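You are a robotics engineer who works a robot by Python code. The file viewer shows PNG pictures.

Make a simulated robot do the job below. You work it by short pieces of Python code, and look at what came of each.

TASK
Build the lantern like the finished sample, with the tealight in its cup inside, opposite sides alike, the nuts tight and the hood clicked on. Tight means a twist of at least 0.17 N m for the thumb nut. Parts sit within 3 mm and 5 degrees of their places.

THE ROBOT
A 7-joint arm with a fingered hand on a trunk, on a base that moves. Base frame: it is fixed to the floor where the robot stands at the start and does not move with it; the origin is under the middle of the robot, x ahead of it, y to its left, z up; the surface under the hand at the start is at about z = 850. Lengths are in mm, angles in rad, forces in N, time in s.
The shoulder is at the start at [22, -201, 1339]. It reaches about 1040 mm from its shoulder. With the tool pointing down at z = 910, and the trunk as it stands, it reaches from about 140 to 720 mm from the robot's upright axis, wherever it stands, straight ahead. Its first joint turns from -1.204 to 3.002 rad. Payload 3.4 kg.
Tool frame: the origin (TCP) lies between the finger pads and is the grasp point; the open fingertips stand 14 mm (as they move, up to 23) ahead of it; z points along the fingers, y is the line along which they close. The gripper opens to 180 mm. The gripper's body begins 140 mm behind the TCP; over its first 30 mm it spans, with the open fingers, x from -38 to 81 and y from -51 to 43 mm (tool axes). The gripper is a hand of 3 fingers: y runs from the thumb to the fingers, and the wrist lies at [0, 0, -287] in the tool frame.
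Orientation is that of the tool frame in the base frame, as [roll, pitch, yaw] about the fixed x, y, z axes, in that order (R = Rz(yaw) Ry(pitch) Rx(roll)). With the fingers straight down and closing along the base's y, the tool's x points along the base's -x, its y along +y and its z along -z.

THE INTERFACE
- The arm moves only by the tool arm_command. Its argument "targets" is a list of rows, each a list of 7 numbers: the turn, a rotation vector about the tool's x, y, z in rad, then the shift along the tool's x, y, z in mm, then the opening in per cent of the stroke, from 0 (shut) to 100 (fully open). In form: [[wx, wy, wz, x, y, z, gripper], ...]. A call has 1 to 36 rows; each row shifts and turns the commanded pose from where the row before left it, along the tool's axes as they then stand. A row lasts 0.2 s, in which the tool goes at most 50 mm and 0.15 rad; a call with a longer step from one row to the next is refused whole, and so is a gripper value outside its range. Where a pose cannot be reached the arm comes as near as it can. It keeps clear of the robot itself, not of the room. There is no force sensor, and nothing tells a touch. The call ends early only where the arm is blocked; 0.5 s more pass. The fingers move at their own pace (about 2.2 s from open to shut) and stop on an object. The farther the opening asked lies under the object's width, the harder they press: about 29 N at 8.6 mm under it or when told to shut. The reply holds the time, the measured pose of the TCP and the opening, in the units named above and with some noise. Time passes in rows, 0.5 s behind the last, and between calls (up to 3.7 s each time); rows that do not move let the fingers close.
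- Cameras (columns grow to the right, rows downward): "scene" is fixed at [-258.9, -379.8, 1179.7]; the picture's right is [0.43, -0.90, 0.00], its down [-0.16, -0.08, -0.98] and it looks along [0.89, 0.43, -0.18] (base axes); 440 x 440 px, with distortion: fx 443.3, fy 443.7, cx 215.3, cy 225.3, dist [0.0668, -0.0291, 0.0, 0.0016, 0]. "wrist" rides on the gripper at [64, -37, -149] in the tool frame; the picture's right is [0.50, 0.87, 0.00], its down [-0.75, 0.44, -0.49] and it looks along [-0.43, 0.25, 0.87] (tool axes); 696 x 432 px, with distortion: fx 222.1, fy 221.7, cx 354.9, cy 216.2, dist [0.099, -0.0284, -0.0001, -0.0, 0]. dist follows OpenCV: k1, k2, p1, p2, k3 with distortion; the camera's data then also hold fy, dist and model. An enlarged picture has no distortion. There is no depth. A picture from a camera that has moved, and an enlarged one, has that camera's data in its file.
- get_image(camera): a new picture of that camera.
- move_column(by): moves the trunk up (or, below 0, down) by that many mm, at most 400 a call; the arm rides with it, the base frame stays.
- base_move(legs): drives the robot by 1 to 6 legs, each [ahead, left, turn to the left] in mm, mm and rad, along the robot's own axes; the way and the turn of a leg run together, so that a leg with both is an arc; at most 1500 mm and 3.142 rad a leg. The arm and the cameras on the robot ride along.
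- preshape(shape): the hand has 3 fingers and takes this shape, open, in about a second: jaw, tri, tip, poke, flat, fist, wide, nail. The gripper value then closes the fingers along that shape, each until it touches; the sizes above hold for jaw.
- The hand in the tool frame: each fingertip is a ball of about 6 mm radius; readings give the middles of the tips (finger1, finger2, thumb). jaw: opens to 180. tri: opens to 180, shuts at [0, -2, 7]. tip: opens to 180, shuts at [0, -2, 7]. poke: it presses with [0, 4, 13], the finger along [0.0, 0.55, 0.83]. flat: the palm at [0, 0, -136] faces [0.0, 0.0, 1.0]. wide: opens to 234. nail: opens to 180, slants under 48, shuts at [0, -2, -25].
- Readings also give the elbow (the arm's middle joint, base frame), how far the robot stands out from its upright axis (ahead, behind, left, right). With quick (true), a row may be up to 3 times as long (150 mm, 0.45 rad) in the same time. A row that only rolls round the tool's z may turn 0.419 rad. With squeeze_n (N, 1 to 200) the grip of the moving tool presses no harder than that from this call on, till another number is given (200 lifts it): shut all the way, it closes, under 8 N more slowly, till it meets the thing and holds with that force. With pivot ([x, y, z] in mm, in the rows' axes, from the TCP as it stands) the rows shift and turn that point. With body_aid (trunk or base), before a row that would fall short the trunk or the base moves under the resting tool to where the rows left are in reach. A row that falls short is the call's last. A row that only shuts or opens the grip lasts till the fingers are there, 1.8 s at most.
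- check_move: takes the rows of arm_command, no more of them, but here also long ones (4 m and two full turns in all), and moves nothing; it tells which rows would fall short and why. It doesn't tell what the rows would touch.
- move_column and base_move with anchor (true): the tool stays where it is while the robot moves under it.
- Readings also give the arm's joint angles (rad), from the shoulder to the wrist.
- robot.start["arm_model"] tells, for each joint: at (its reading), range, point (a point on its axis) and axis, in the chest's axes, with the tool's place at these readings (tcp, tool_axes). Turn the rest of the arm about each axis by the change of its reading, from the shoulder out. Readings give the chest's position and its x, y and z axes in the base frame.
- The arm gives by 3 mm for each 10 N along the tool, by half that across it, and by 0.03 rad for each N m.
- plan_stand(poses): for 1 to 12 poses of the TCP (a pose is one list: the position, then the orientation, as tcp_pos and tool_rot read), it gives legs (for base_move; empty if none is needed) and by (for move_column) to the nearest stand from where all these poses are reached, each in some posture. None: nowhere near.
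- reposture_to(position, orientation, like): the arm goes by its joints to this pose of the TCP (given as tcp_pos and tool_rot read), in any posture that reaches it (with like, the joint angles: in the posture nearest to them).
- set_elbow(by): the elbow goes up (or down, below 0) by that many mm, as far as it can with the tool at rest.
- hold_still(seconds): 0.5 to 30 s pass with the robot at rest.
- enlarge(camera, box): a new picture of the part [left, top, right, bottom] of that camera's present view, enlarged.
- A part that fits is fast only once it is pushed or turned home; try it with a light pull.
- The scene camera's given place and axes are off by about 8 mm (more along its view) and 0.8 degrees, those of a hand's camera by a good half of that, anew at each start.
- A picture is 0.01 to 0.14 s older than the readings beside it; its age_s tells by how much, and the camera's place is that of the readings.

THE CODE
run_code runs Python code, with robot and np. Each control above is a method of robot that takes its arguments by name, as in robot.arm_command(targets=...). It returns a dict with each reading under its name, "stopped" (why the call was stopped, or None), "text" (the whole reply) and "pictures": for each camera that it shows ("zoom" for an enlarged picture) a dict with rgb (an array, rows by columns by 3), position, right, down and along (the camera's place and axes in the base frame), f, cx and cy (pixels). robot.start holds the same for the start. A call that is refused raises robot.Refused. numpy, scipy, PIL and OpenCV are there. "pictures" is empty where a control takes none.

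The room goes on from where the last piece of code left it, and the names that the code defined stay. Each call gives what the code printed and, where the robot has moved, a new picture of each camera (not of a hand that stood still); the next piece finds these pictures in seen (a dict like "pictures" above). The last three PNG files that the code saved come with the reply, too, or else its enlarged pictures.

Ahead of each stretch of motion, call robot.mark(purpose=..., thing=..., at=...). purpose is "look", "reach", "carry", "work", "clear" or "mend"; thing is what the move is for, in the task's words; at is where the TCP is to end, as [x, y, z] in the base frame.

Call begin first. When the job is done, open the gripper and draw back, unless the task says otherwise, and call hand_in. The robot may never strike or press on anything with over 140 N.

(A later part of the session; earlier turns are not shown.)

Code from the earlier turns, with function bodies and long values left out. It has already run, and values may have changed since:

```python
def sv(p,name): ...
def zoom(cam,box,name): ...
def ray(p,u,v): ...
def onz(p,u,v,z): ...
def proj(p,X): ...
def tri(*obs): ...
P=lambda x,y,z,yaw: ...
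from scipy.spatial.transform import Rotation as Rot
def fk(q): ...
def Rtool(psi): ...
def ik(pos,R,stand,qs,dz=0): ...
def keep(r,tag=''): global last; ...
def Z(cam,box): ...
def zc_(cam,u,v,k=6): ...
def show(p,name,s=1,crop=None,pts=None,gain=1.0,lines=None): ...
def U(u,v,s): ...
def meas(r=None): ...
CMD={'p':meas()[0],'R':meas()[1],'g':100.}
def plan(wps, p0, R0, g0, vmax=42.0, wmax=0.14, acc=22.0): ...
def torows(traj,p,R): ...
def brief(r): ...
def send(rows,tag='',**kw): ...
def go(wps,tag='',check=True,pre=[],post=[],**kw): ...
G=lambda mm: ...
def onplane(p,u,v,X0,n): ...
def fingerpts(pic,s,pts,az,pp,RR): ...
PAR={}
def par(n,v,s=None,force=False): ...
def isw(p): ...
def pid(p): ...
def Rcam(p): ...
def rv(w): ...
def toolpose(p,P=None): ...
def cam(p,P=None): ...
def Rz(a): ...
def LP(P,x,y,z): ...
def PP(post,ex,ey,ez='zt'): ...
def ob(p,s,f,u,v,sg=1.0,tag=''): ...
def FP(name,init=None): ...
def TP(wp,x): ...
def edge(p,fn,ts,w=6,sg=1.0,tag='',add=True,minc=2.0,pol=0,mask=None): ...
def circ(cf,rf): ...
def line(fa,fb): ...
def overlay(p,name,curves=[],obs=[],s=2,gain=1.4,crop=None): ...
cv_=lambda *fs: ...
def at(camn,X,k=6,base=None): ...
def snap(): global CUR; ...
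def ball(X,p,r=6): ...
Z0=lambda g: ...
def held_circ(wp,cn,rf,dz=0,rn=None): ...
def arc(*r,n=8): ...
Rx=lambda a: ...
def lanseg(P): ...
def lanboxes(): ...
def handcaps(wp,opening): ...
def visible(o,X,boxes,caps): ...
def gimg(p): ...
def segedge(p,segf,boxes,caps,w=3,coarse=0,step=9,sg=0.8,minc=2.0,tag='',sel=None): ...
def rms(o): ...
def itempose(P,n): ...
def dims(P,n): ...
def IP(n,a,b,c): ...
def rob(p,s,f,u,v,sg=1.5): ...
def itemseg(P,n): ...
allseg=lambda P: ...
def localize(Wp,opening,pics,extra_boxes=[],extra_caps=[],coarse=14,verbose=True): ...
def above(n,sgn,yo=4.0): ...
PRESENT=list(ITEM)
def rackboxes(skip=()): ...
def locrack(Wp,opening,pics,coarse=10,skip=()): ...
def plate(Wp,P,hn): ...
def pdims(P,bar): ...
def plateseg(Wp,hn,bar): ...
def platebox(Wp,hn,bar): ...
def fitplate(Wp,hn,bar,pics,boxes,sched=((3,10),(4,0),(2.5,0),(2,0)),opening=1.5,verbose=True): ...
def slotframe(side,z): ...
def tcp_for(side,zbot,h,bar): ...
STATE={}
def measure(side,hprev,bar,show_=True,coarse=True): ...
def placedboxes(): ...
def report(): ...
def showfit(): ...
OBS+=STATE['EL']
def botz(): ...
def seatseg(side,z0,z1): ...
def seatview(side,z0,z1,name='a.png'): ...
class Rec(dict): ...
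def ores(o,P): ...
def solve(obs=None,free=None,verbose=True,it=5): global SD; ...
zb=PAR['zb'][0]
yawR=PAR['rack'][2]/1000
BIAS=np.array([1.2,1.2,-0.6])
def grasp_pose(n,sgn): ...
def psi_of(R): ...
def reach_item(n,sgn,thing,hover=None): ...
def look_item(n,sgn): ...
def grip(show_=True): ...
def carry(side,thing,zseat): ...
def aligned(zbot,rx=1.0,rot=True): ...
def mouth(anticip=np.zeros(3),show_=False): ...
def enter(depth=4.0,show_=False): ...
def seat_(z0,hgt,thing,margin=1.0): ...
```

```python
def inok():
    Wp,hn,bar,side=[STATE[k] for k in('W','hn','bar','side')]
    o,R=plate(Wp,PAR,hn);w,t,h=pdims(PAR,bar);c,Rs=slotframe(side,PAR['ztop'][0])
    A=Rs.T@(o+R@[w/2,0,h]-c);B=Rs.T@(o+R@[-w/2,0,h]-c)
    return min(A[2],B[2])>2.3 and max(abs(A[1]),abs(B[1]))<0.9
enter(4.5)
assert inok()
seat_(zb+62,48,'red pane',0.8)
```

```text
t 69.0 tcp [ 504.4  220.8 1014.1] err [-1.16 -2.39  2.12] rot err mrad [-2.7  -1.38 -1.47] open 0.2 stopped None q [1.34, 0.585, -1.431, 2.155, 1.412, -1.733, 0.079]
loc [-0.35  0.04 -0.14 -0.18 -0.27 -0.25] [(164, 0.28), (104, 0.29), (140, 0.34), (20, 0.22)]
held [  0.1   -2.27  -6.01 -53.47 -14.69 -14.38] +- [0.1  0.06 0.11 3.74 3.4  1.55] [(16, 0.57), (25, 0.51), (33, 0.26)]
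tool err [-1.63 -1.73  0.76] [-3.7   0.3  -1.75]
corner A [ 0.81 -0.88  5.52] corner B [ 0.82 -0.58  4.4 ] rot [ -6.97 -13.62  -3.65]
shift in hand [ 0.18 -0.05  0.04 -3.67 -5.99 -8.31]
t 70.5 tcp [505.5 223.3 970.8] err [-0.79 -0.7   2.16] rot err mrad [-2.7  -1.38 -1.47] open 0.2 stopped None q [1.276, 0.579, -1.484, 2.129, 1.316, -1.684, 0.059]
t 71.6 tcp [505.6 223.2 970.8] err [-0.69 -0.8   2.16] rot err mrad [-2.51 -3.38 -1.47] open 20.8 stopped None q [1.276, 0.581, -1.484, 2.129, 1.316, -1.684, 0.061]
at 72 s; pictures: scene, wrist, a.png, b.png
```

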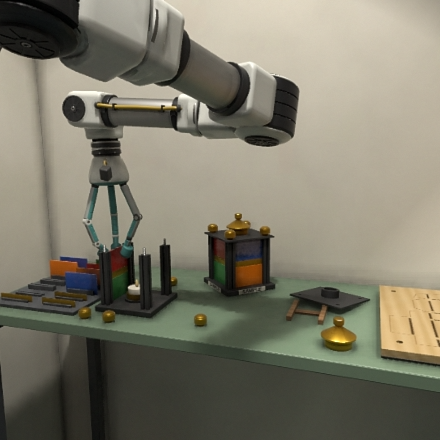

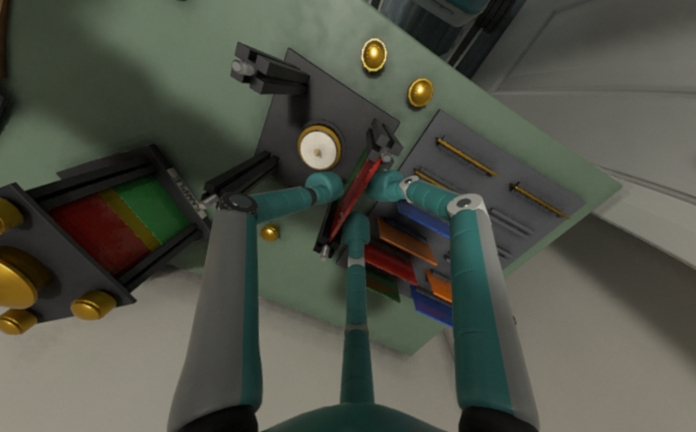

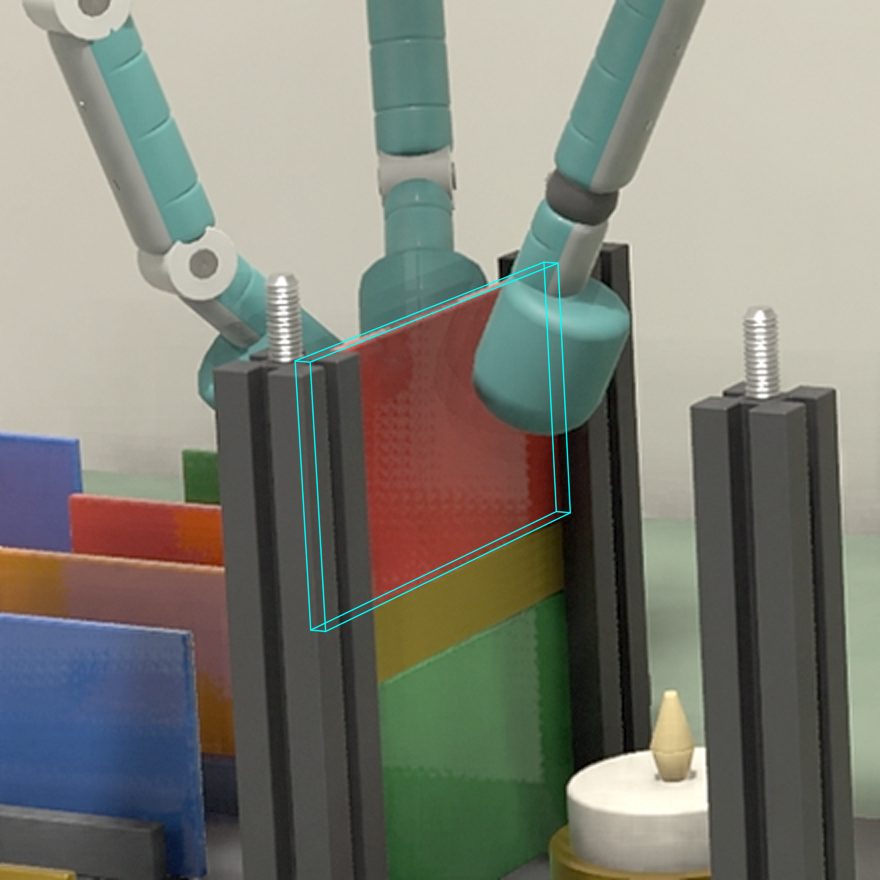

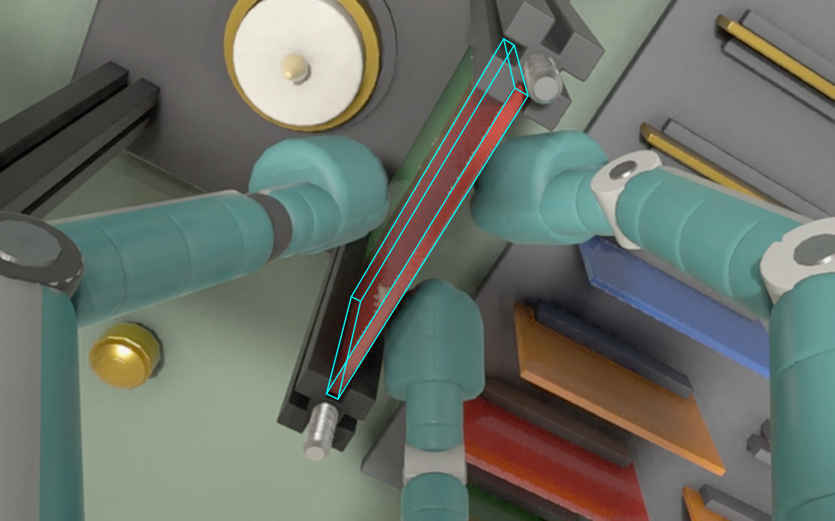

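```python
def handpts(o):
    S=[]
    for az,th in ((30,0),(150,0),(-90,1)):
        e=np.array([np.cos(np.radians(az)),np.sin(np.radians(az)),0])
        k1=(62.3+th*1.8+0.21*(o-33),-72-0.11*(o-33));k2=((39.4+0.39*(o-33),-28) if th else (49.4+0.37*(o-33),-23))
        J=[e*r+[0,0,z] for r,z in ((32,-141),k1,k2,(o/2+6,7))]
        for (A,B,r) in ((J[0],J[1],8.5),(J[1],J[2],8.5),(J[2],J[3],6)):
            S+=[np.r_[A+(B-A)*u,r] for u in np.linspace(0,1,9)]
    S+=[np.array([64,-37,-155,24]),np.array([0,0,-175,42])]
    return np.array(S)
def boxdist(X,B):
    c,R,h=B;q=np.abs((X-c)@R)-h;return np.linalg.norm(np.maximum(q,0),axis=1)+np.minimum(q.max(1),0)
SAMPLE=(np.array([720,28,925.]),Rz(np.radians(50)),np.array([63,63,76.]));SAMPLE2=(np.array([720,28,1010.]),np.eye(3),np.array([30,30,22.]))
def clearance(traj,heldpts=None,skip=(),op=None,extra=[]):
    Bs=lanboxes()+placedboxes()+[b for b in rackboxes(skip) if b[2][0]<2]+[SAMPLE,SAMPLE2]+extra;out=[];pp,RR=CMD['p'],CMD['R']
    for p,R,g in traj:
        m=1e3
        for u in (0.33,0.66,1):
            pu=pp+(p-pp)*u;Ru=RR@rv(u*Rot.from_matrix(RR.T@R).as_rotvec());S=handpts(max(g*1.8,2) if op is None else op)
            if heldpts is not None: S=np.r_[S,heldpts]
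            X=S[:,:3]@Ru.T+pu;m=min(m,min((boxdist(X,b)-S[:,3]).min() for b in Bs))
        out.append(round(m));pp,RR=p,R
    return out
def platepts(h,bar):
    w,t,hh=pdims(PAR,bar);return np.array([np.r_[h[:3]+[x,0,z],1.5] for x in np.linspace(-w/2+1.5,w/2-1.5,15) for z in (0,hh-1.5)])
def reach_wps(n,sgn):
    pg,Rg=grasp_pose(n,sgn);bar=n.startswith('bar');hover=4 if bar else 2
    p=CMD['p'].copy();out=CMD['R'][:,1]*[1,1,0];e=pg+BIAS+Rg[:,1]*0.8+[0,0,hover]
    up=np.r_[p[:2]+out[:2]*1.5,1026];mid=np.r_[e[:2],1022];dr=Rot.from_matrix(CMD['R'].T@Rg).as_rotvec()
    if np.linalg.norm(dr)>3.0: dr=np.array([0,0,np.pi*STATE.get('turn',1)])
    f=0.5
    return pg,[dict(p=p+out*1.5+[0,0,14],v=14,r=4),dict(p=up,r=18),dict(p=np.r_[(1-f)*up[:2]+f*mid[:2],1028],R=CMD['R']@rv(f*dr),r=40),dict(p=mid,R=Rg,g=G(24),r=55),dict(p=e+[0,0,22],r=5),dict(p=e,v=12)]
def reach_item(n,sgn,thing):
    pg,wps=reach_wps(n,sgn);cl=clearance(plan(wps,CMD['p'],CMD['R'],CMD['g']),skip=(n,));print('clear',cl)
    assert min(cl[3:-3])>=2
    robot.mark(purpose='reach',thing=thing,at=pg.round(1).tolist())
    go(wps,'reach '+n);look_item(n,sgn)
def carry(side,thing,zseat):
    n=STATE['item'];bar=STATE['bar']
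    h=STATE['h'].copy();h[3:]=0;h[2]-=0.7
    pT,RT=tcp_for(side,995,h,bar);pT=pT+[1.0,0.8,-1.0]
    p=CMD['p'].copy();dr=Rot.from_matrix(CMD['R'].T@RT).as_rotvec();hh=dims(PAR,n)[2]
    wps=[dict(p=p+[0,0,16],v=9,r=3),dict(p=np.r_[p[:2],pT[2]-20],r=30),dict(p=np.r_[0.72*p[:2]+0.28*pT[:2],pT[2]+26],R=CMD['R']@rv(0.3*dr),r=30),dict(p=pT+[0,0,26],R=RT,r=10),dict(p=pT,v=11)]
    cl=clearance(plan(wps,CMD['p'],CMD['R'],0),platepts(h,bar),skip=(n,));print('clear',cl);assert min(cl[3:-2])>=5
    robot.mark(purpose='carry',thing=thing,at=tcp_for(side,zseat,h,bar)[0].round(1).tolist())
    r=go(wps,'carry '+n);PRESENT.remove(n)
    measure(side,STATE['h']+[0,0,-0.7,0,0,0],bar)
BIAS=np.array([1.8,1.9,-0.7])
reach_item('orangeL',+1,'orange pane')
```

```text
clear [4, 5, 19, 35, 35, 40, 54, 71, 90, 106, 105, 105, 104, 96, 65, 30, 17, 12, 8]
t 75.9 tcp [568.9 441.8 904.2] err [-1.42 -1.69  1.  ] rot err mrad [ 1.92  0.8  -1.69] open 22.4 stopped None q [1.302, 0.009, -1.602, 1.347, 1.307, -1.478, -1.698]
loc [-0.61 -0.45 -0.04 -1.43 -0.73  0.13] [(82, 0.59), (124, 0.77), (49, 0.61), (17, 0.38)]
tool err [-1.69 -2.17  0.47] [-0.83  0.71  1.39] to go (tool) [-0.28 -0.72  1.77]
at 76 s; pictures: scene, wrist, a.png, b.png
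```

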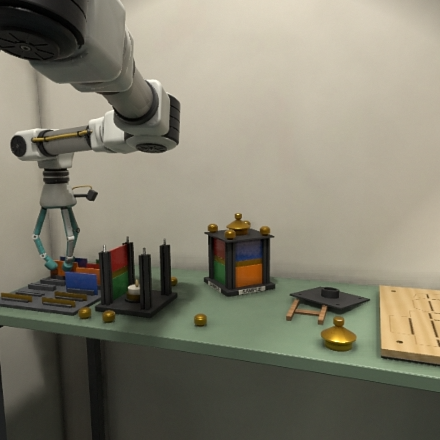

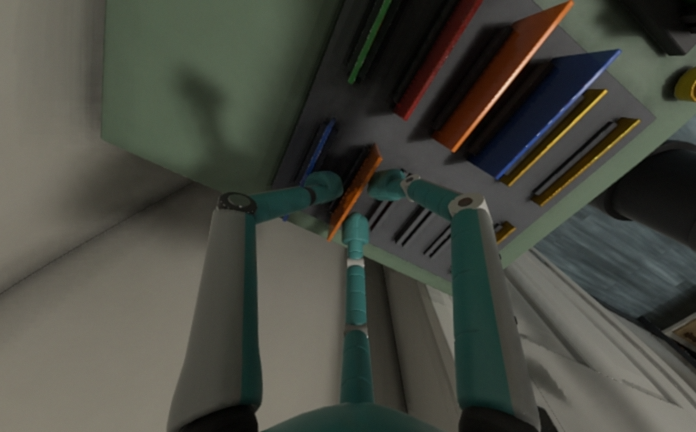

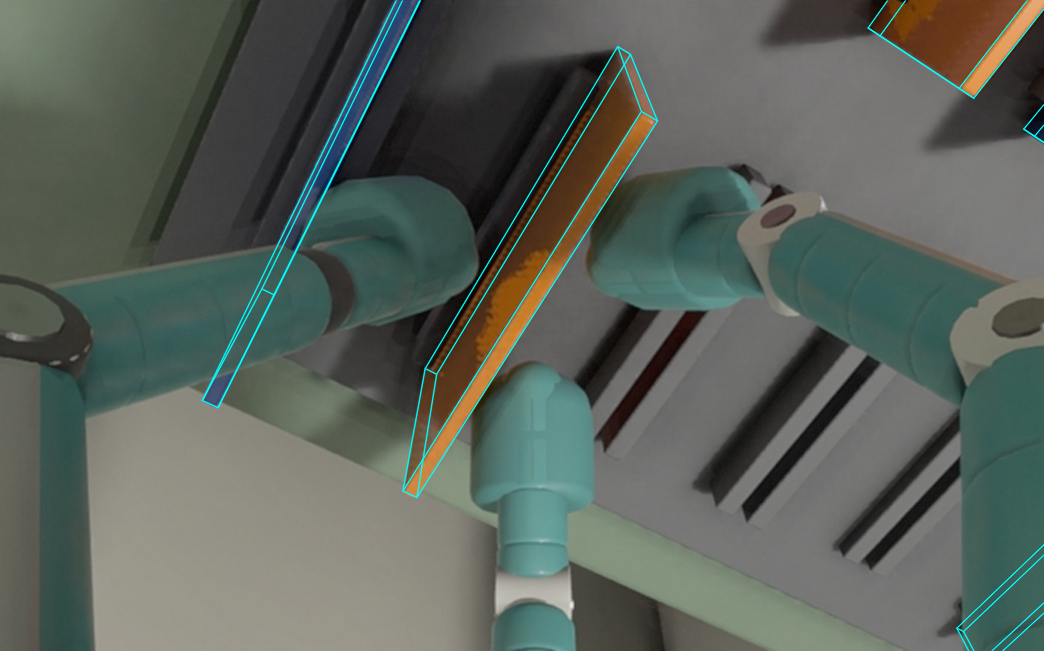

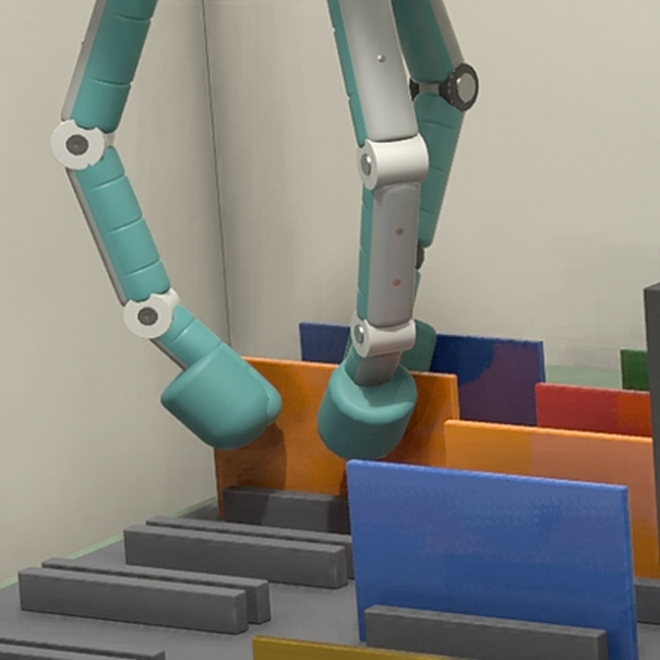

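```python
grip(False)
assert last['opening']<4 and abs(STATE['h'][2]+5)<3
carry('near','orange pane',zb)
```

```text
t 77.4 tcp [571.2 442.6 902.6] err [ 0.2  -1.25  1.16] rot err mrad [ 1.92  0.8  -1.69] open 2.1 stopped None q [1.3, 0.005, -1.604, 1.34, 1.304, -1.475, -1.7]
[[5.6, 3.4, 6.8], [-5.7, 3.8, 7.0], [-0.4, -8.1, 7.1]]
loc [-0.62  1.54  0.25 -0.17 -0.94  1.69] [(38, 0.5), (107, 0.74), (41, 0.53), (8, 0.4)]
expected [-0.04 -2.04 -5.88]
held [-0.52 -2.57 -5.84 -9.81 -5.16  2.76] +- [0.14 0.07 0.15 4.39 4.37 2.  ] [(37, 0.38), (31, 0.53), (14, 0.48)]
clear [16, 20, 27, 30, 50, 77, 98, 69, 47, 45, 34, 29, 22, 11, 3]
t 80.9 tcp [ 463.4  167.8 1037.6] err [ 0.32 -2.26  2.66] rot err mrad [-4.04  0.16  0.42] open 3.0 stopped None q [1.407, 0.773, -1.435, 2.381, 1.499, -1.677, -1.456]
loc [ 1.18  0.56 -0.13  0.42 -1.41  1.23] [(113, 0.42), (18, 0.59), (147, 0.39), (97, 0.44)]
held [ -0.68  -2.12  -7.01 -16.92  -6.72  -1.02] +- [0.08 0.05 0.1  2.27 2.61 1.42] [(27, 0.28), (29, 0.34), (51, 0.55)]
tool err [-0.68 -2.21  1.35] [-4.97  1.06  1.2 ]
corner A [  1.15   1.06 -19.39] corner B [  1.15   1.23 -19.55] rot [-18.51  -1.89  -2.17]
at 81 s; pictures: scene, wrist, a.png, b.png, c.png
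```

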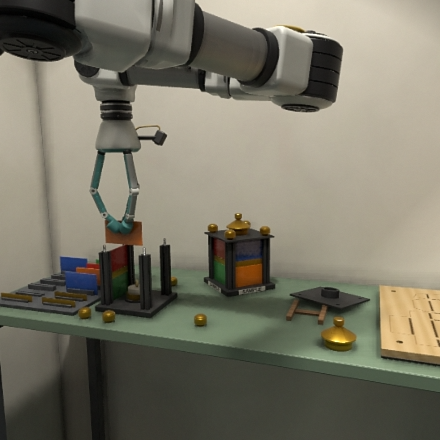

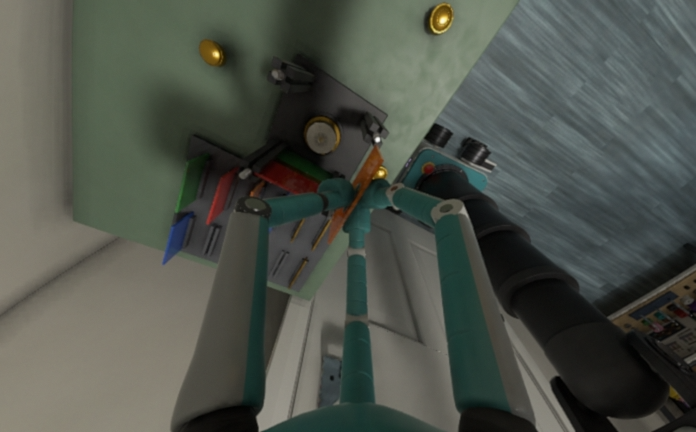

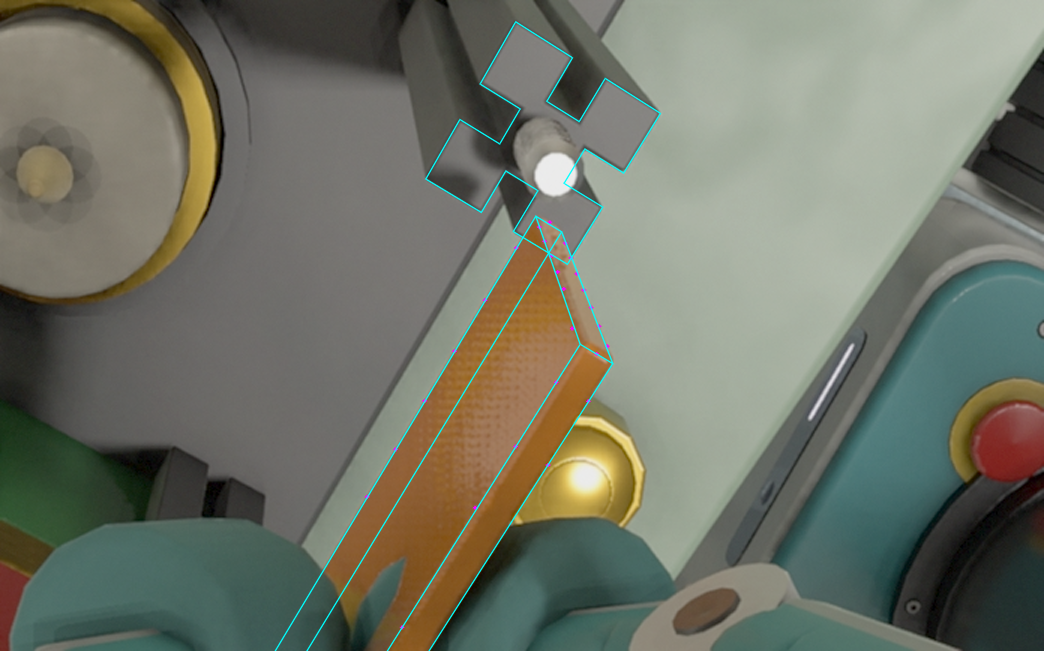

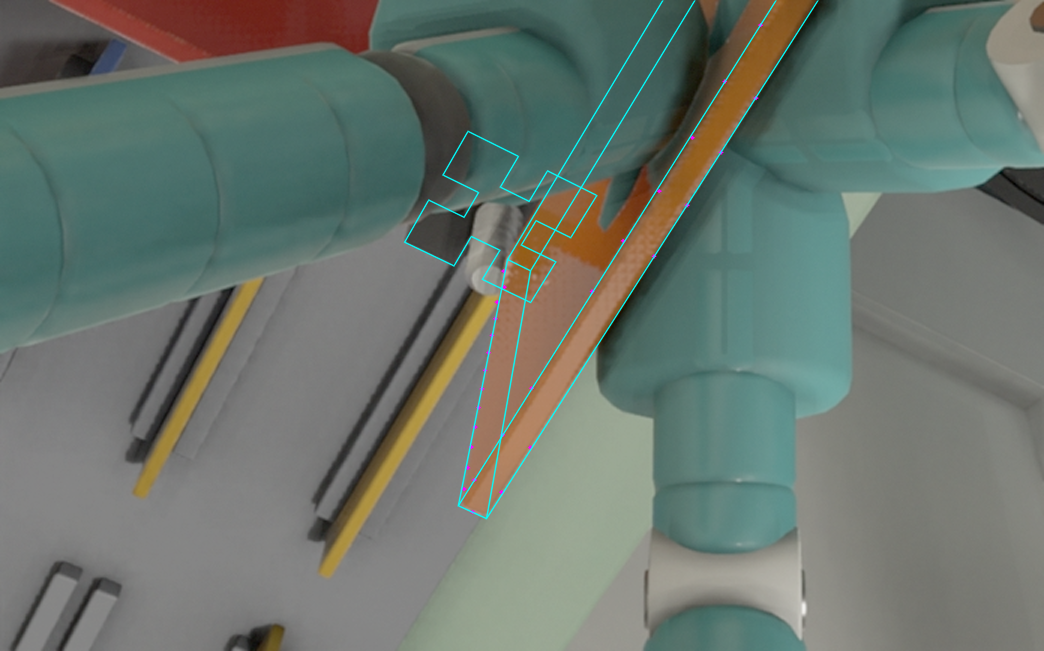

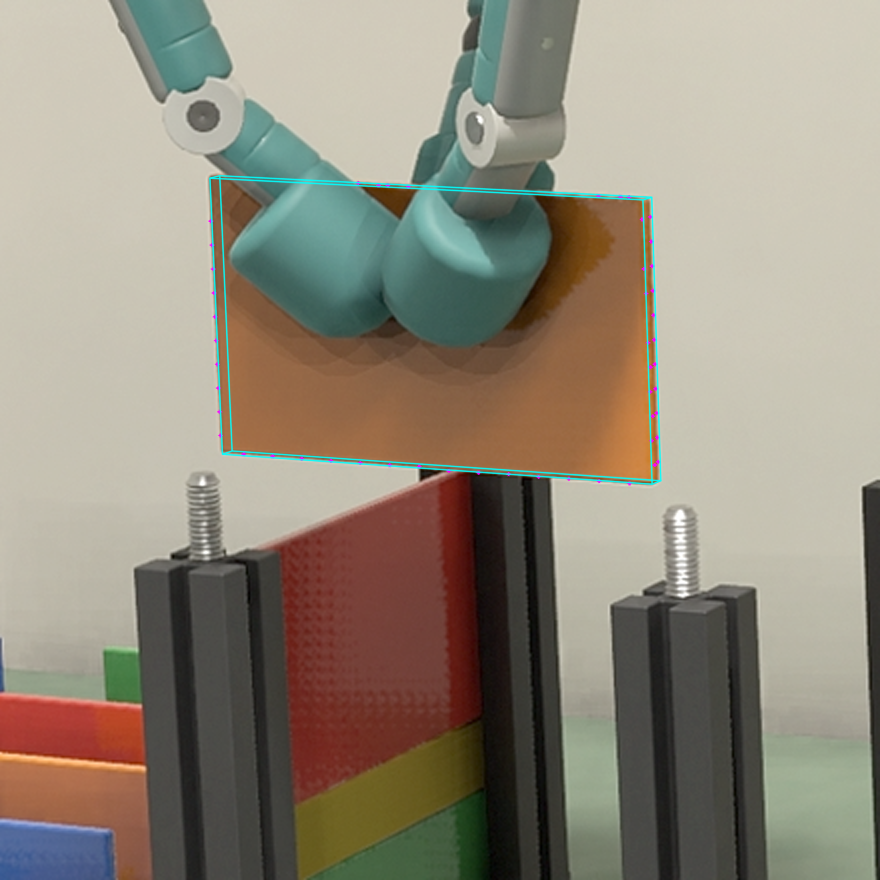

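```python
OBS+=STATE['EL']+STATE['EP']
solve(verbose=False);print({k:PAR[k] for k in ('pw','ph','pt','wrist','lan','ztop','zb','a')});report()
zt=PAR['ztop'][0];zb=PAR['zb'][0]
NUTV=[at('wrist',[467,0,865]),at('wrist',[660,175,865])]
mouth()
```

```text
{'pw': array([82.35]), 'ph': array([47.47]), 'pt': array([2.93]), 'wrist': array([ -0.07,  -0.12, -10.92,  -4.  ,   2.72,   4.06]), 'lan': array([510.19, 174.58, 106.77]), 'ztop': array([976.44]), 'zb': array([865.31]), 'a': array([45.99])}
tool err [-1.19 -2.42  1.4 ] [-5.21  1.18  0.93]
corner A [  1.14   1.05 -19.44] corner B [  1.14   1.22 -19.55] rot [-17.94  -1.34  -2.09]
t 81.9 tcp [ 463.4  171.  1019.8] err [ 0.05 -0.29  2.19] rot err mrad [-2.8   1.06  2.52] open 3.0 stopped None q [1.375, 0.77, -1.466, 2.386, 1.428, -1.662, -1.45]
loc [-0.62  0.43  0.59  0.74  0.29  0.79] [(108, 0.38), (15, 0.42), (165, 0.36), (103, 0.4)]
held [ -0.49  -2.45  -6.91 -17.32  -8.39   0.75] +- [0.08 0.05 0.1  2.35 2.82 1.43] [(29, 0.59), (29, 0.31), (47, 0.49)]
tool err [-0.81 -1.83  0.97] [-5.25  1.44  3.88]
corner A [-0.62 -0.41 -1.52] corner B [-0.62 -0.27 -1.69] rot [-1.37 -2.   -1.7 ]
at 82 s; pictures: scene, wrist, a.png
```

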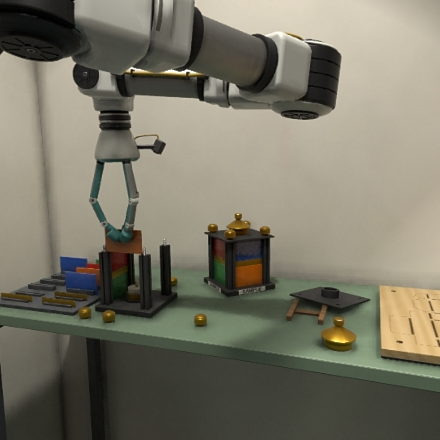

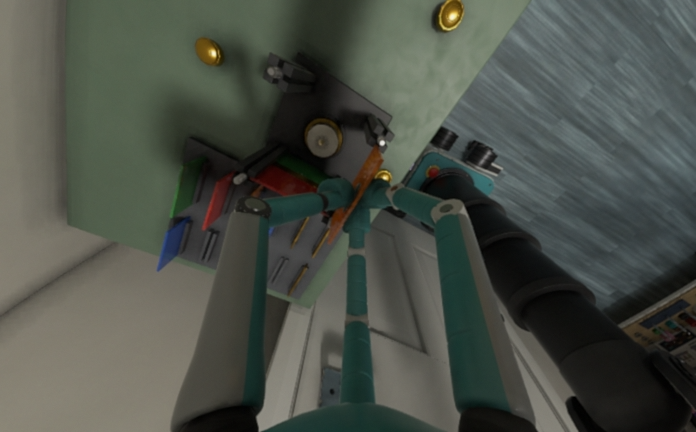

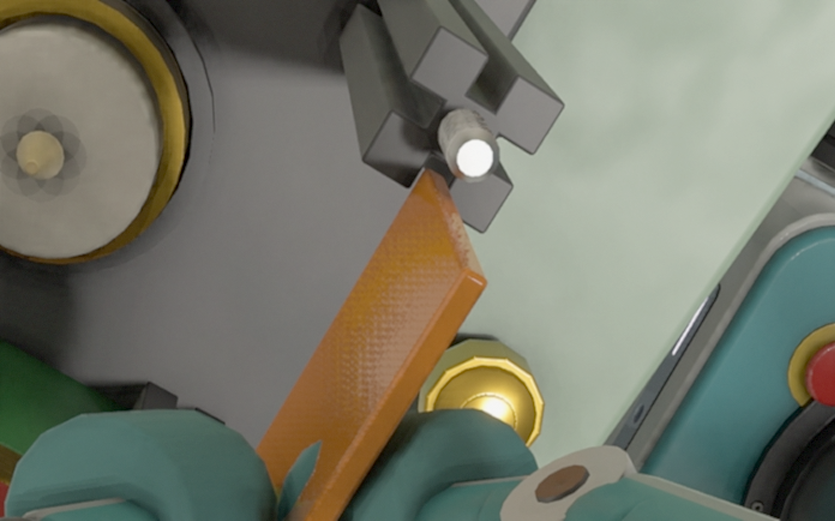

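```python
enter(4.5)
assert inok()
seat_(zb,48,'orange pane',0.8)
```

```text
t 83.3 tcp [ 462.   169.7 1012.8] err [-1.09 -0.94  1.3 ] rot err mrad [-2.69  0.06  2.53] open 3.0 stopped None q [1.363, 0.77, -1.475, 2.386, 1.408, -1.655, -1.45]
loc [ 0.67  0.9  -0.24  0.82 -0.41  0.53] [(111, 0.44), (14, 0.34), (168, 0.37), (100, 0.41)]
held [ -0.6   -2.36  -6.57 -15.6   -3.48   1.47] +- [0.08 0.05 0.1  2.37 3.03 1.43] [(24, 0.37), (28, 0.35), (46, 0.33)]
tool err [-0.68 -1.37  0.88] [-4.35  0.41  3.26]
corner A [-0.36 -0.24  4.84] corner B [-0.36 -0.21  5.02] rot [ 1.48  2.12 -0.32]
shift in hand [-0.11  0.09  0.34  1.72  4.91  0.73]
t 85.4 tcp [462.2 167.8 906.8] err [-0.7  -2.46  0.7 ] rot err mrad [-4.58 -1.14  0.53] open 3.3 stopped None q [1.185, 0.761, -1.614, 2.302, 1.127, -1.539, -1.494]
t 86.8 tcp [461.4 169.9 906.4] err [-1.5  -0.36  0.3 ] rot err mrad [-2.69  0.06  2.53] open 23.0 stopped None q [1.183, 0.759, -1.616, 2.3, 1.129, -1.539, -1.494]
at 87 s; pictures: scene, wrist, a.png, b.png
```

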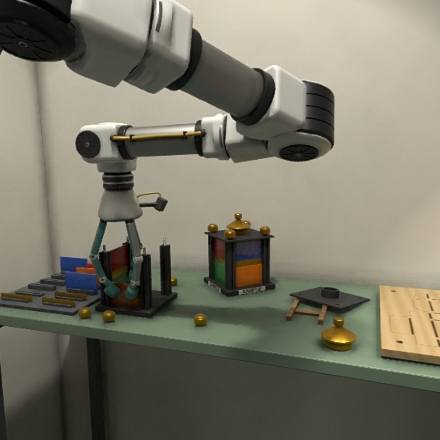

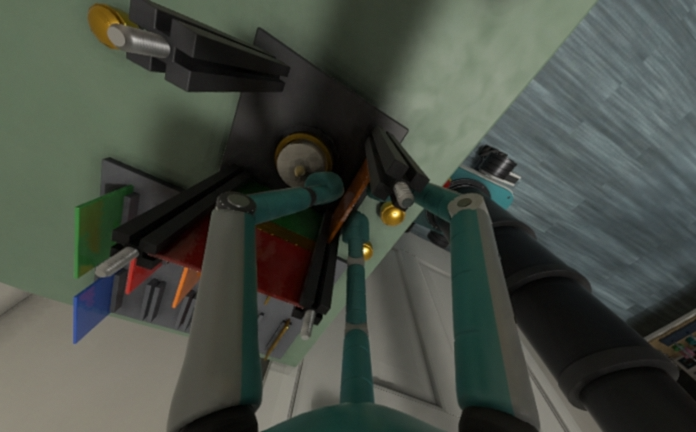

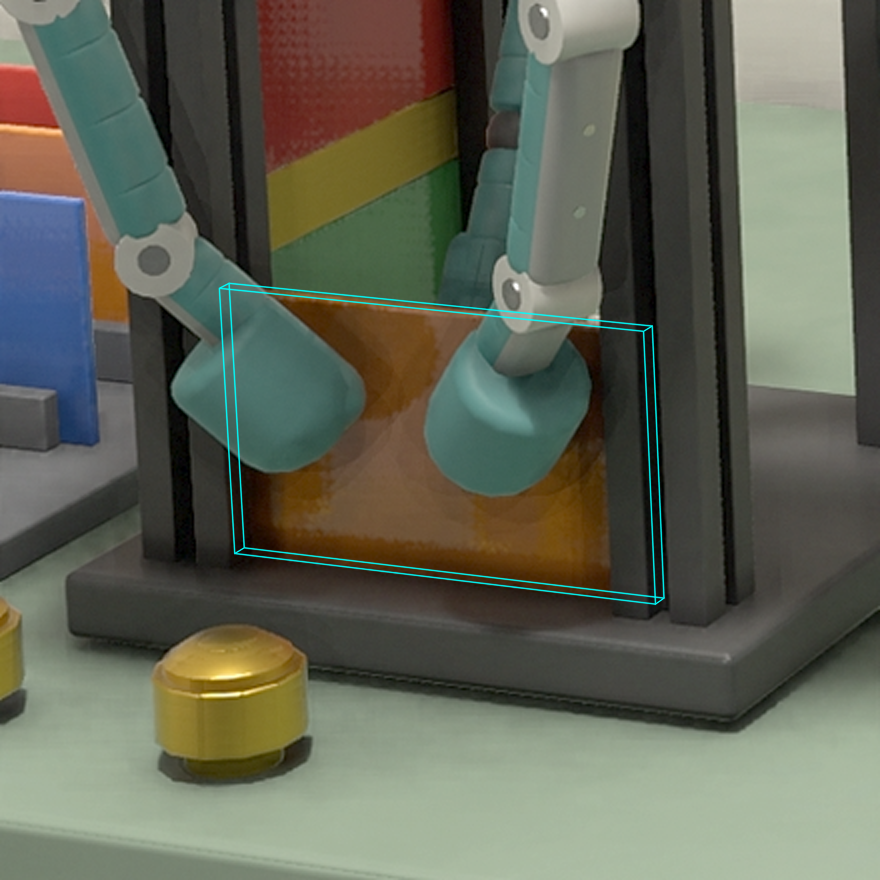

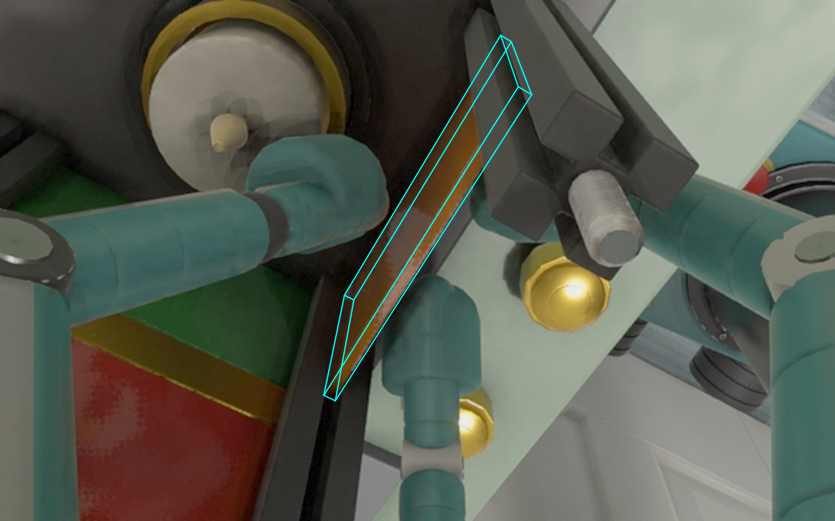

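```python
BIAS=np.array([1.4,1.8,-0.7])
reach_item('barL2',+1,'brass bar')
```

```text
clear [2, 3, 7, 11, 19, 23, 31, 61, 91, 118, 115, 87, 62, 52, 46, 41]
t 90.7 tcp [410.2 424.9 881.4] err [-1.11 -1.3  -0.06] rot err mrad [-0.28  2.58 -1.69] open 24.8 stopped None q [1.232, 0.077, -1.703, 1.819, 1.201, -1.51, -1.274]
loc [ 1.29 -0.04 -0.28  0.47  0.35 -0.68] [(33, 0.92), (50, 0.51), (41, 0.47), (8, 1.07)]
tool err [-1.19 -2.11  0.96] [-4.01  3.62 -2.14] to go (tool) [-0.35 -0.65  4.25]
at 91 s; pictures: scene, wrist, a.png, b.png
```

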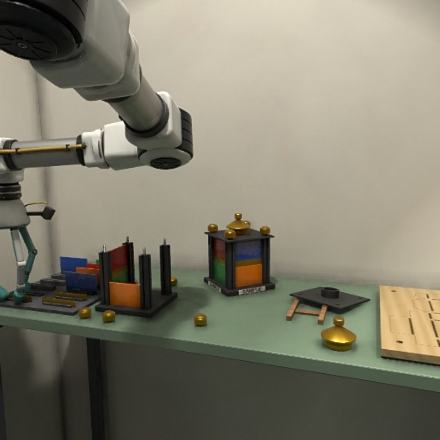

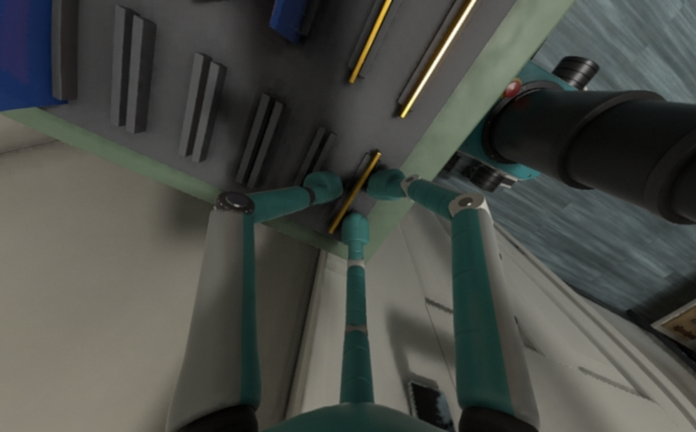

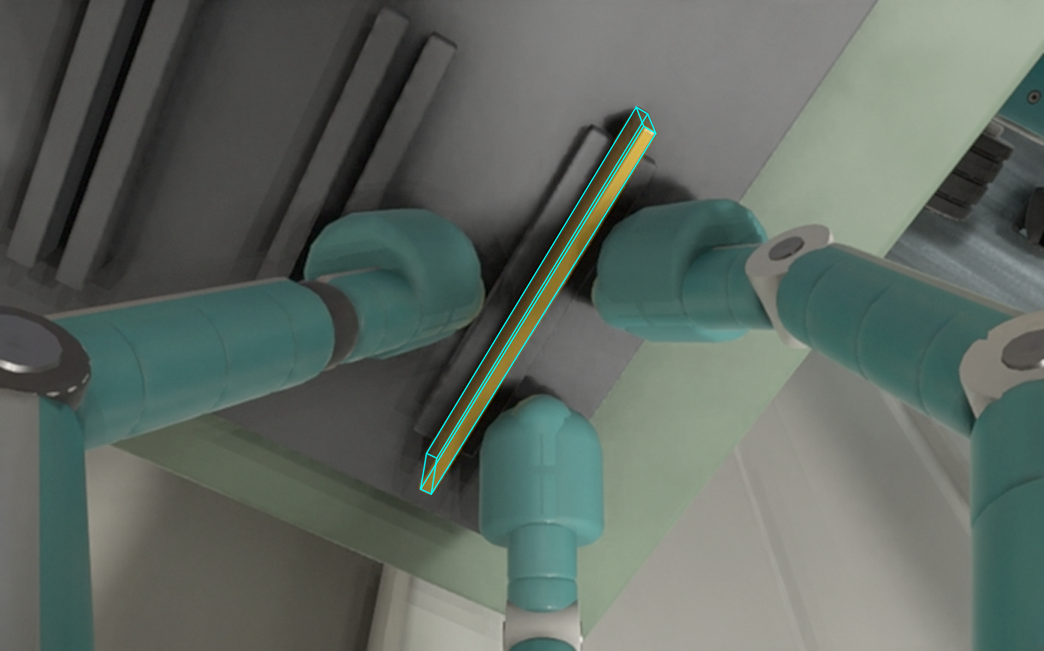

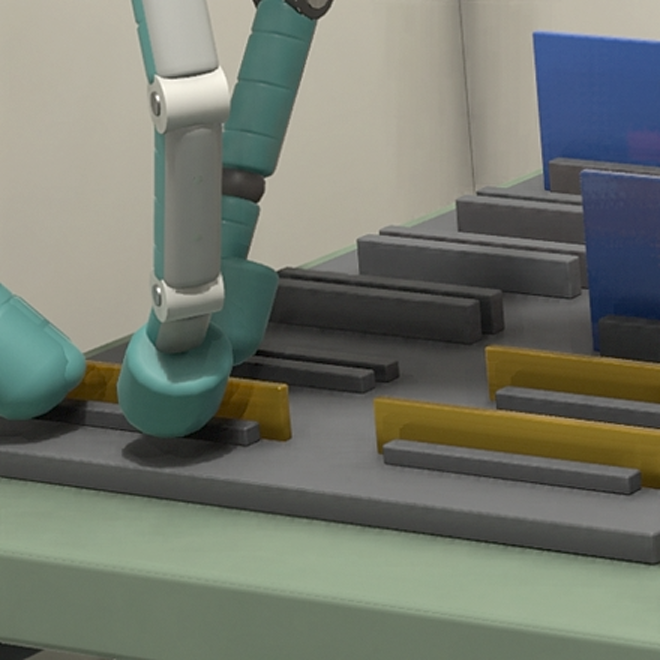

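```python
STATE['dgrasp'][2]-=0.3
grip()
assert last['opening']<4 and STATE['h'][2]<5.7
carry('near','brass bar',zb+48)
```

```text
t 92.6 tcp [412.7 425.7 875.9] err [ 0.8  -0.9  -1.01] rot err mrad [-2.48  4.35 -1.69] open 3.8 stopped None q [1.227, 0.075, -1.709, 1.806, 1.196, -1.503, -1.281]
[[4.4, 2.7, 6.7], [-4.2, 3.3, 7.5], [-0.1, -7.9, 5.6]]
loc [-0.7   1.02  0.6  -0.16 -0.02 -0.33] [(49, 0.69), (39, 0.55)]
expected [ 0.08 -1.29  3.94]
held [ -0.72  -2.79   4.74 -62.5    7.58  -3.93] +- [ 0.16  0.08  0.19 20.66  5.21  2.08] [(16, 1.15), (12, 0.44), (13, 0.39)]
clear [30, 30, 31, 43, 73, 103, 107, 73, 40, 28, 28, 28, 21, 10, 3]
t 96.1 tcp [ 462.4  169.3 1013.7] err [-0.37 -0.17  2.17] rot err mrad [-4.15  1.16  0.02] open 3.4 stopped None q [1.351, 0.768, -1.452, 2.37, 1.431, -1.667, -1.464]
loc [-1.    0.91  0.06  0.02 -0.42  0.69] [(122, 0.43), (18, 0.45), (170, 0.41), (95, 0.44)]
held [  0.09  -2.77   3.99 -60.06   2.27  -7.74] +- [0.08 0.05 0.11 6.88 3.49 1.23] [(13, 0.08), (11, 0.17), (22, 0.43)]
tool err [-0.34 -0.86  1.81] [-5.9   2.09  1.24]
corner A [  1.06  -0.14 -19.75] corner B [  1.07   0.6  -19.12] rot [-62.78   7.94  -8.82]
at 96 s; pictures: scene, wrist, a.png, b.png, c.png
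```

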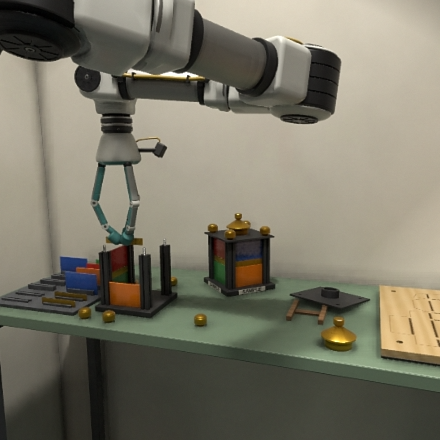

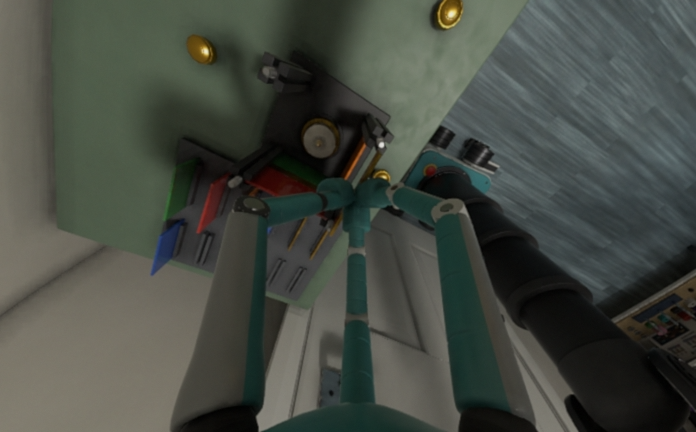

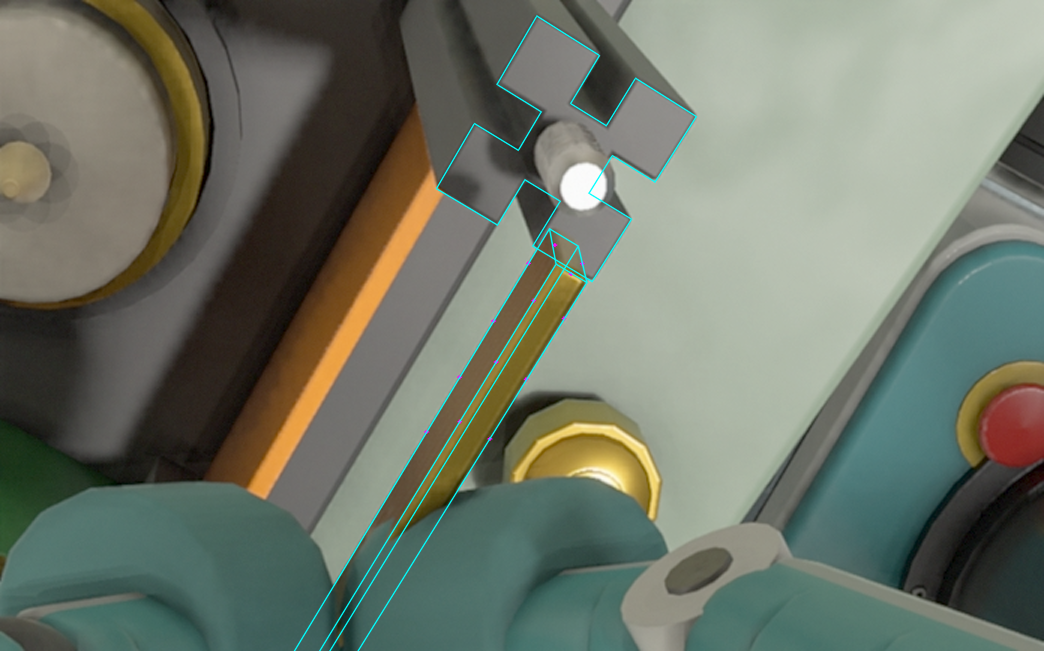

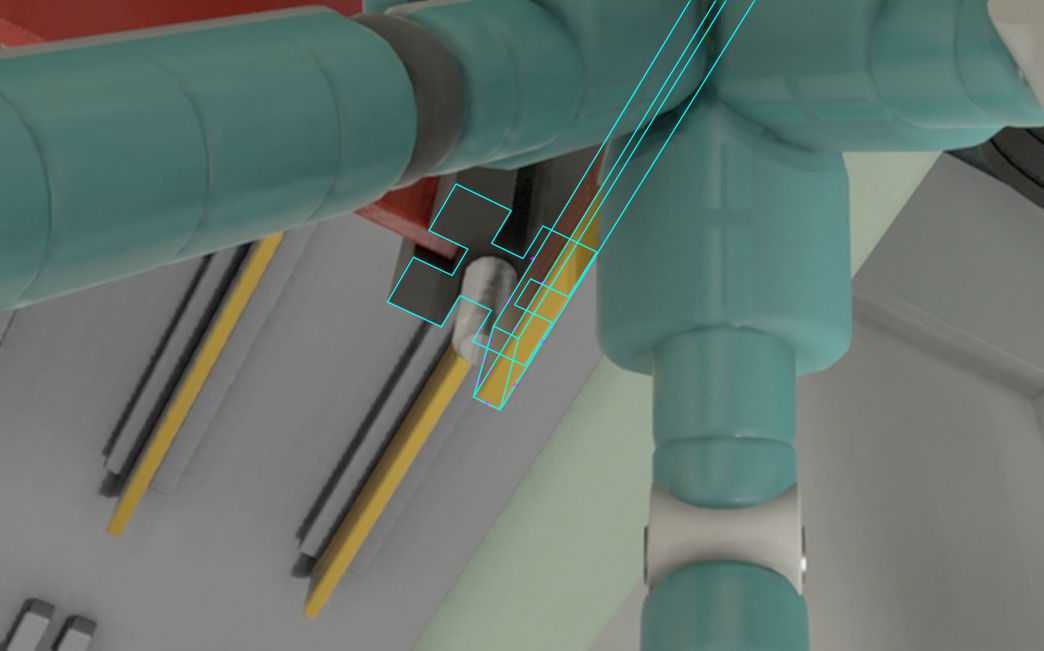

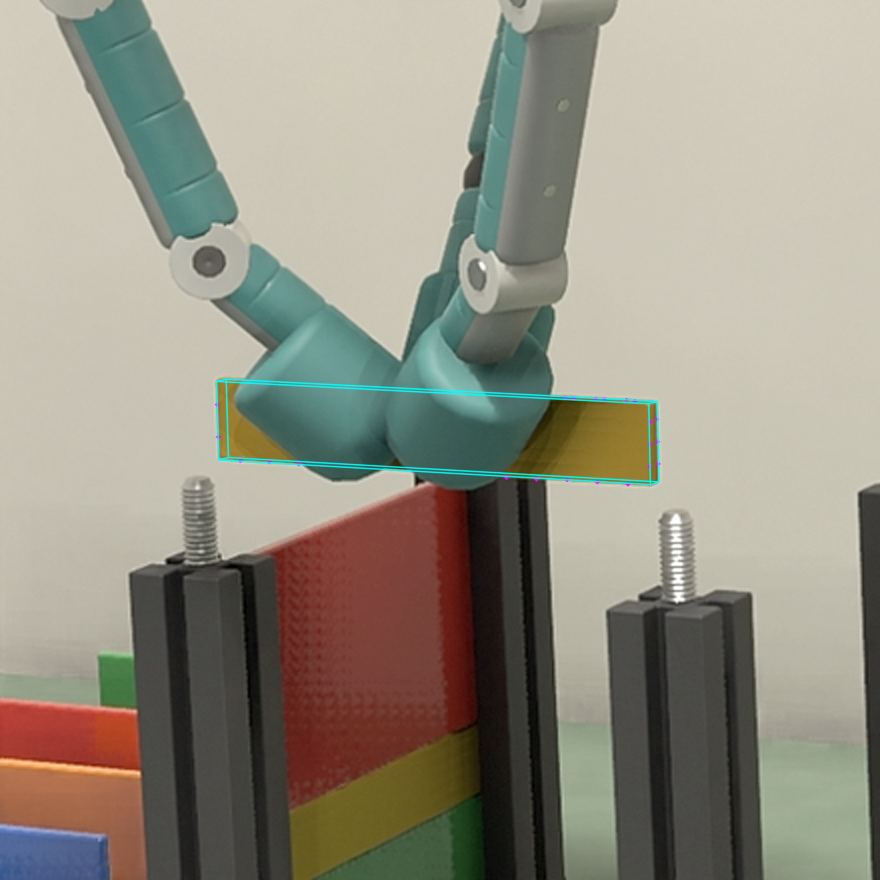

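```python
def aligned(zbot,rot=True):
    Wp,hn,bar,side=[STATE[k] for k in('W','hn','bar','side')]
    o,R=plate(Wp,PAR,hn);w,t,h=pdims(PAR,bar);c,Rs=slotframe(side,zbot);pt,Rt=toolpose(Wp)
    e=Rot.from_matrix(Rs.T@R).as_rotvec()*(1 if rot else 0);dead=0.018 if bar else 0.004
    e[0]=np.sign(e[0])*max(0,abs(e[0])-dead)
    D=rv(-Rs@e);b=o+R@[0,0,h];pn=c+D@(pt-b)
    return CMD['p']+pn-pt,D@CMD['R']
def grasp_pose(n,sgn):
    o,R=itempose(PAR,n);Rt=Rtool(yawR+sgn*np.pi/2)
    z=(11.0 if n.startswith('bar') else 47.5-12.5)+7.0
    return o+[0,0,z]+Rt[:,1]*2.7,Rt
mouth(np.array([0,0,0.4]))
```

```text
t 97.3 tcp [461.6 169.7 996.8] err [-0.52 -0.65  2.2 ] rot err mrad [-2.33  1.93 -1.32] open 3.4 stopped None q [1.311, 0.784, -1.487, 2.405, 1.321, -1.641, -1.438]
loc [-0.31 -0.12  1.73 -0.39  0.31 -0.77] [(119, 0.32), (23, 0.27), (167, 0.35), (92, 0.29)]
held [  0.15  -2.82   3.81 -55.89   0.02  -7.64] +- [0.1  0.05 0.12 7.06 3.69 1.31] [(11, 0.24), (11, 0.49), (17, 0.52)]
tool err [-0.87 -1.69  1.22] [-3.14  1.36  1.17]
corner A [ 0.76  0.49 -1.99] corner B [ 0.76  0.51 -2.41] rot [-12.76  -5.01  -0.19]
at 97 s; pictures: scene, wrist, a.png
```

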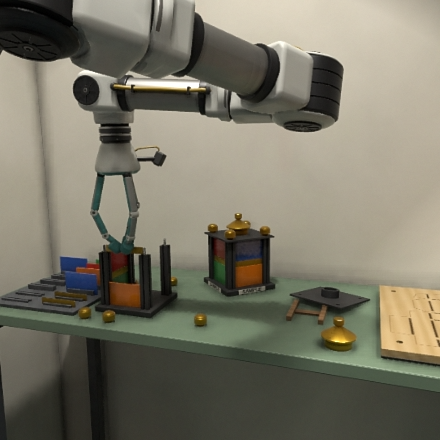

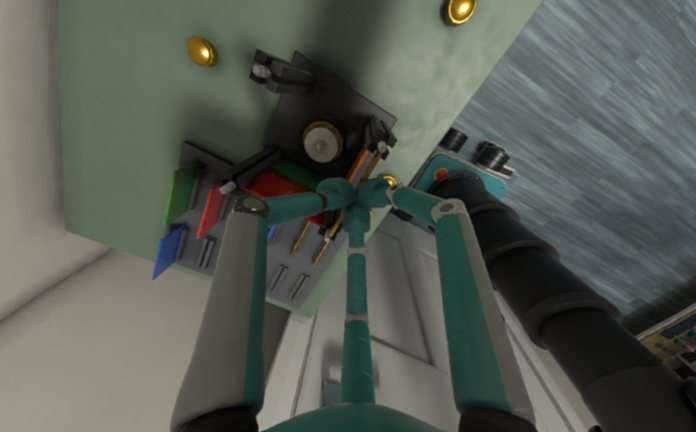

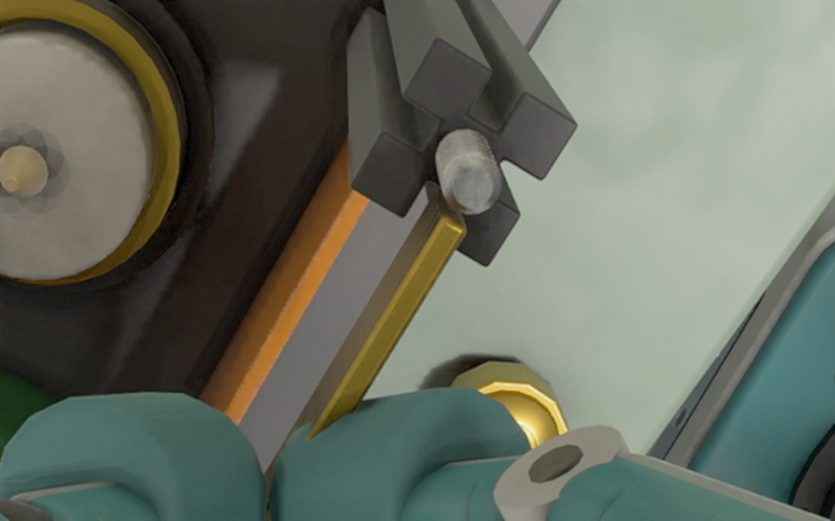

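```python
enter(4.5)
assert inok()
seat_(zb+48,14,'brass bar',0.8)
```

```text
t 98.5 tcp [461.7 169.9 988.3] err [-0.84 -1.26  0.41] rot err mrad [-2.33  1.93 -1.32] open 3.4 stopped None q [1.299, 0.778, -1.497, 2.398, 1.3, -1.634, -1.44]
loc [-0.15  1.22  0.44  0.28 -0.56 -0.13] [(126, 0.47), (27, 0.38), (177, 0.38), (89, 0.35)]
held [  0.16  -2.79   3.98 -56.53  -3.96 -12.95] +- [0.1  0.06 0.13 7.04 4.04 1.32] [(11, 0.14), (11, 0.51), (12, 0.5)]
tool err [-0.94 -1.04  0.7 ] [-3.23  0.81  1.08]
corner A [-0.69 -0.2   5.56] corner B [-0.69  0.24  4.84] rot [-12.85  -8.72  -5.5 ]
shift in hand [ 0.01  0.03  0.17 -0.65 -3.97 -5.31]
t 100.1 tcp [462.4 169.9 932.2] err [-0.23 -0.58  1.43] rot err mrad [-0.15  0.14  1.66] open 3.4 stopped None q [1.203, 0.775, -1.576, 2.349, 1.147, -1.569, -1.466]
t 101.3 tcp [462.4 169.9 932.2] err [-0.23 -0.58  1.43] rot err mrad [-0.15  0.14  1.66] open 22.9 stopped None q [1.203, 0.775, -1.576, 2.349, 1.147, -1.569, -1.466]
at 101 s; pictures: scene, wrist, a.png, b.png
```

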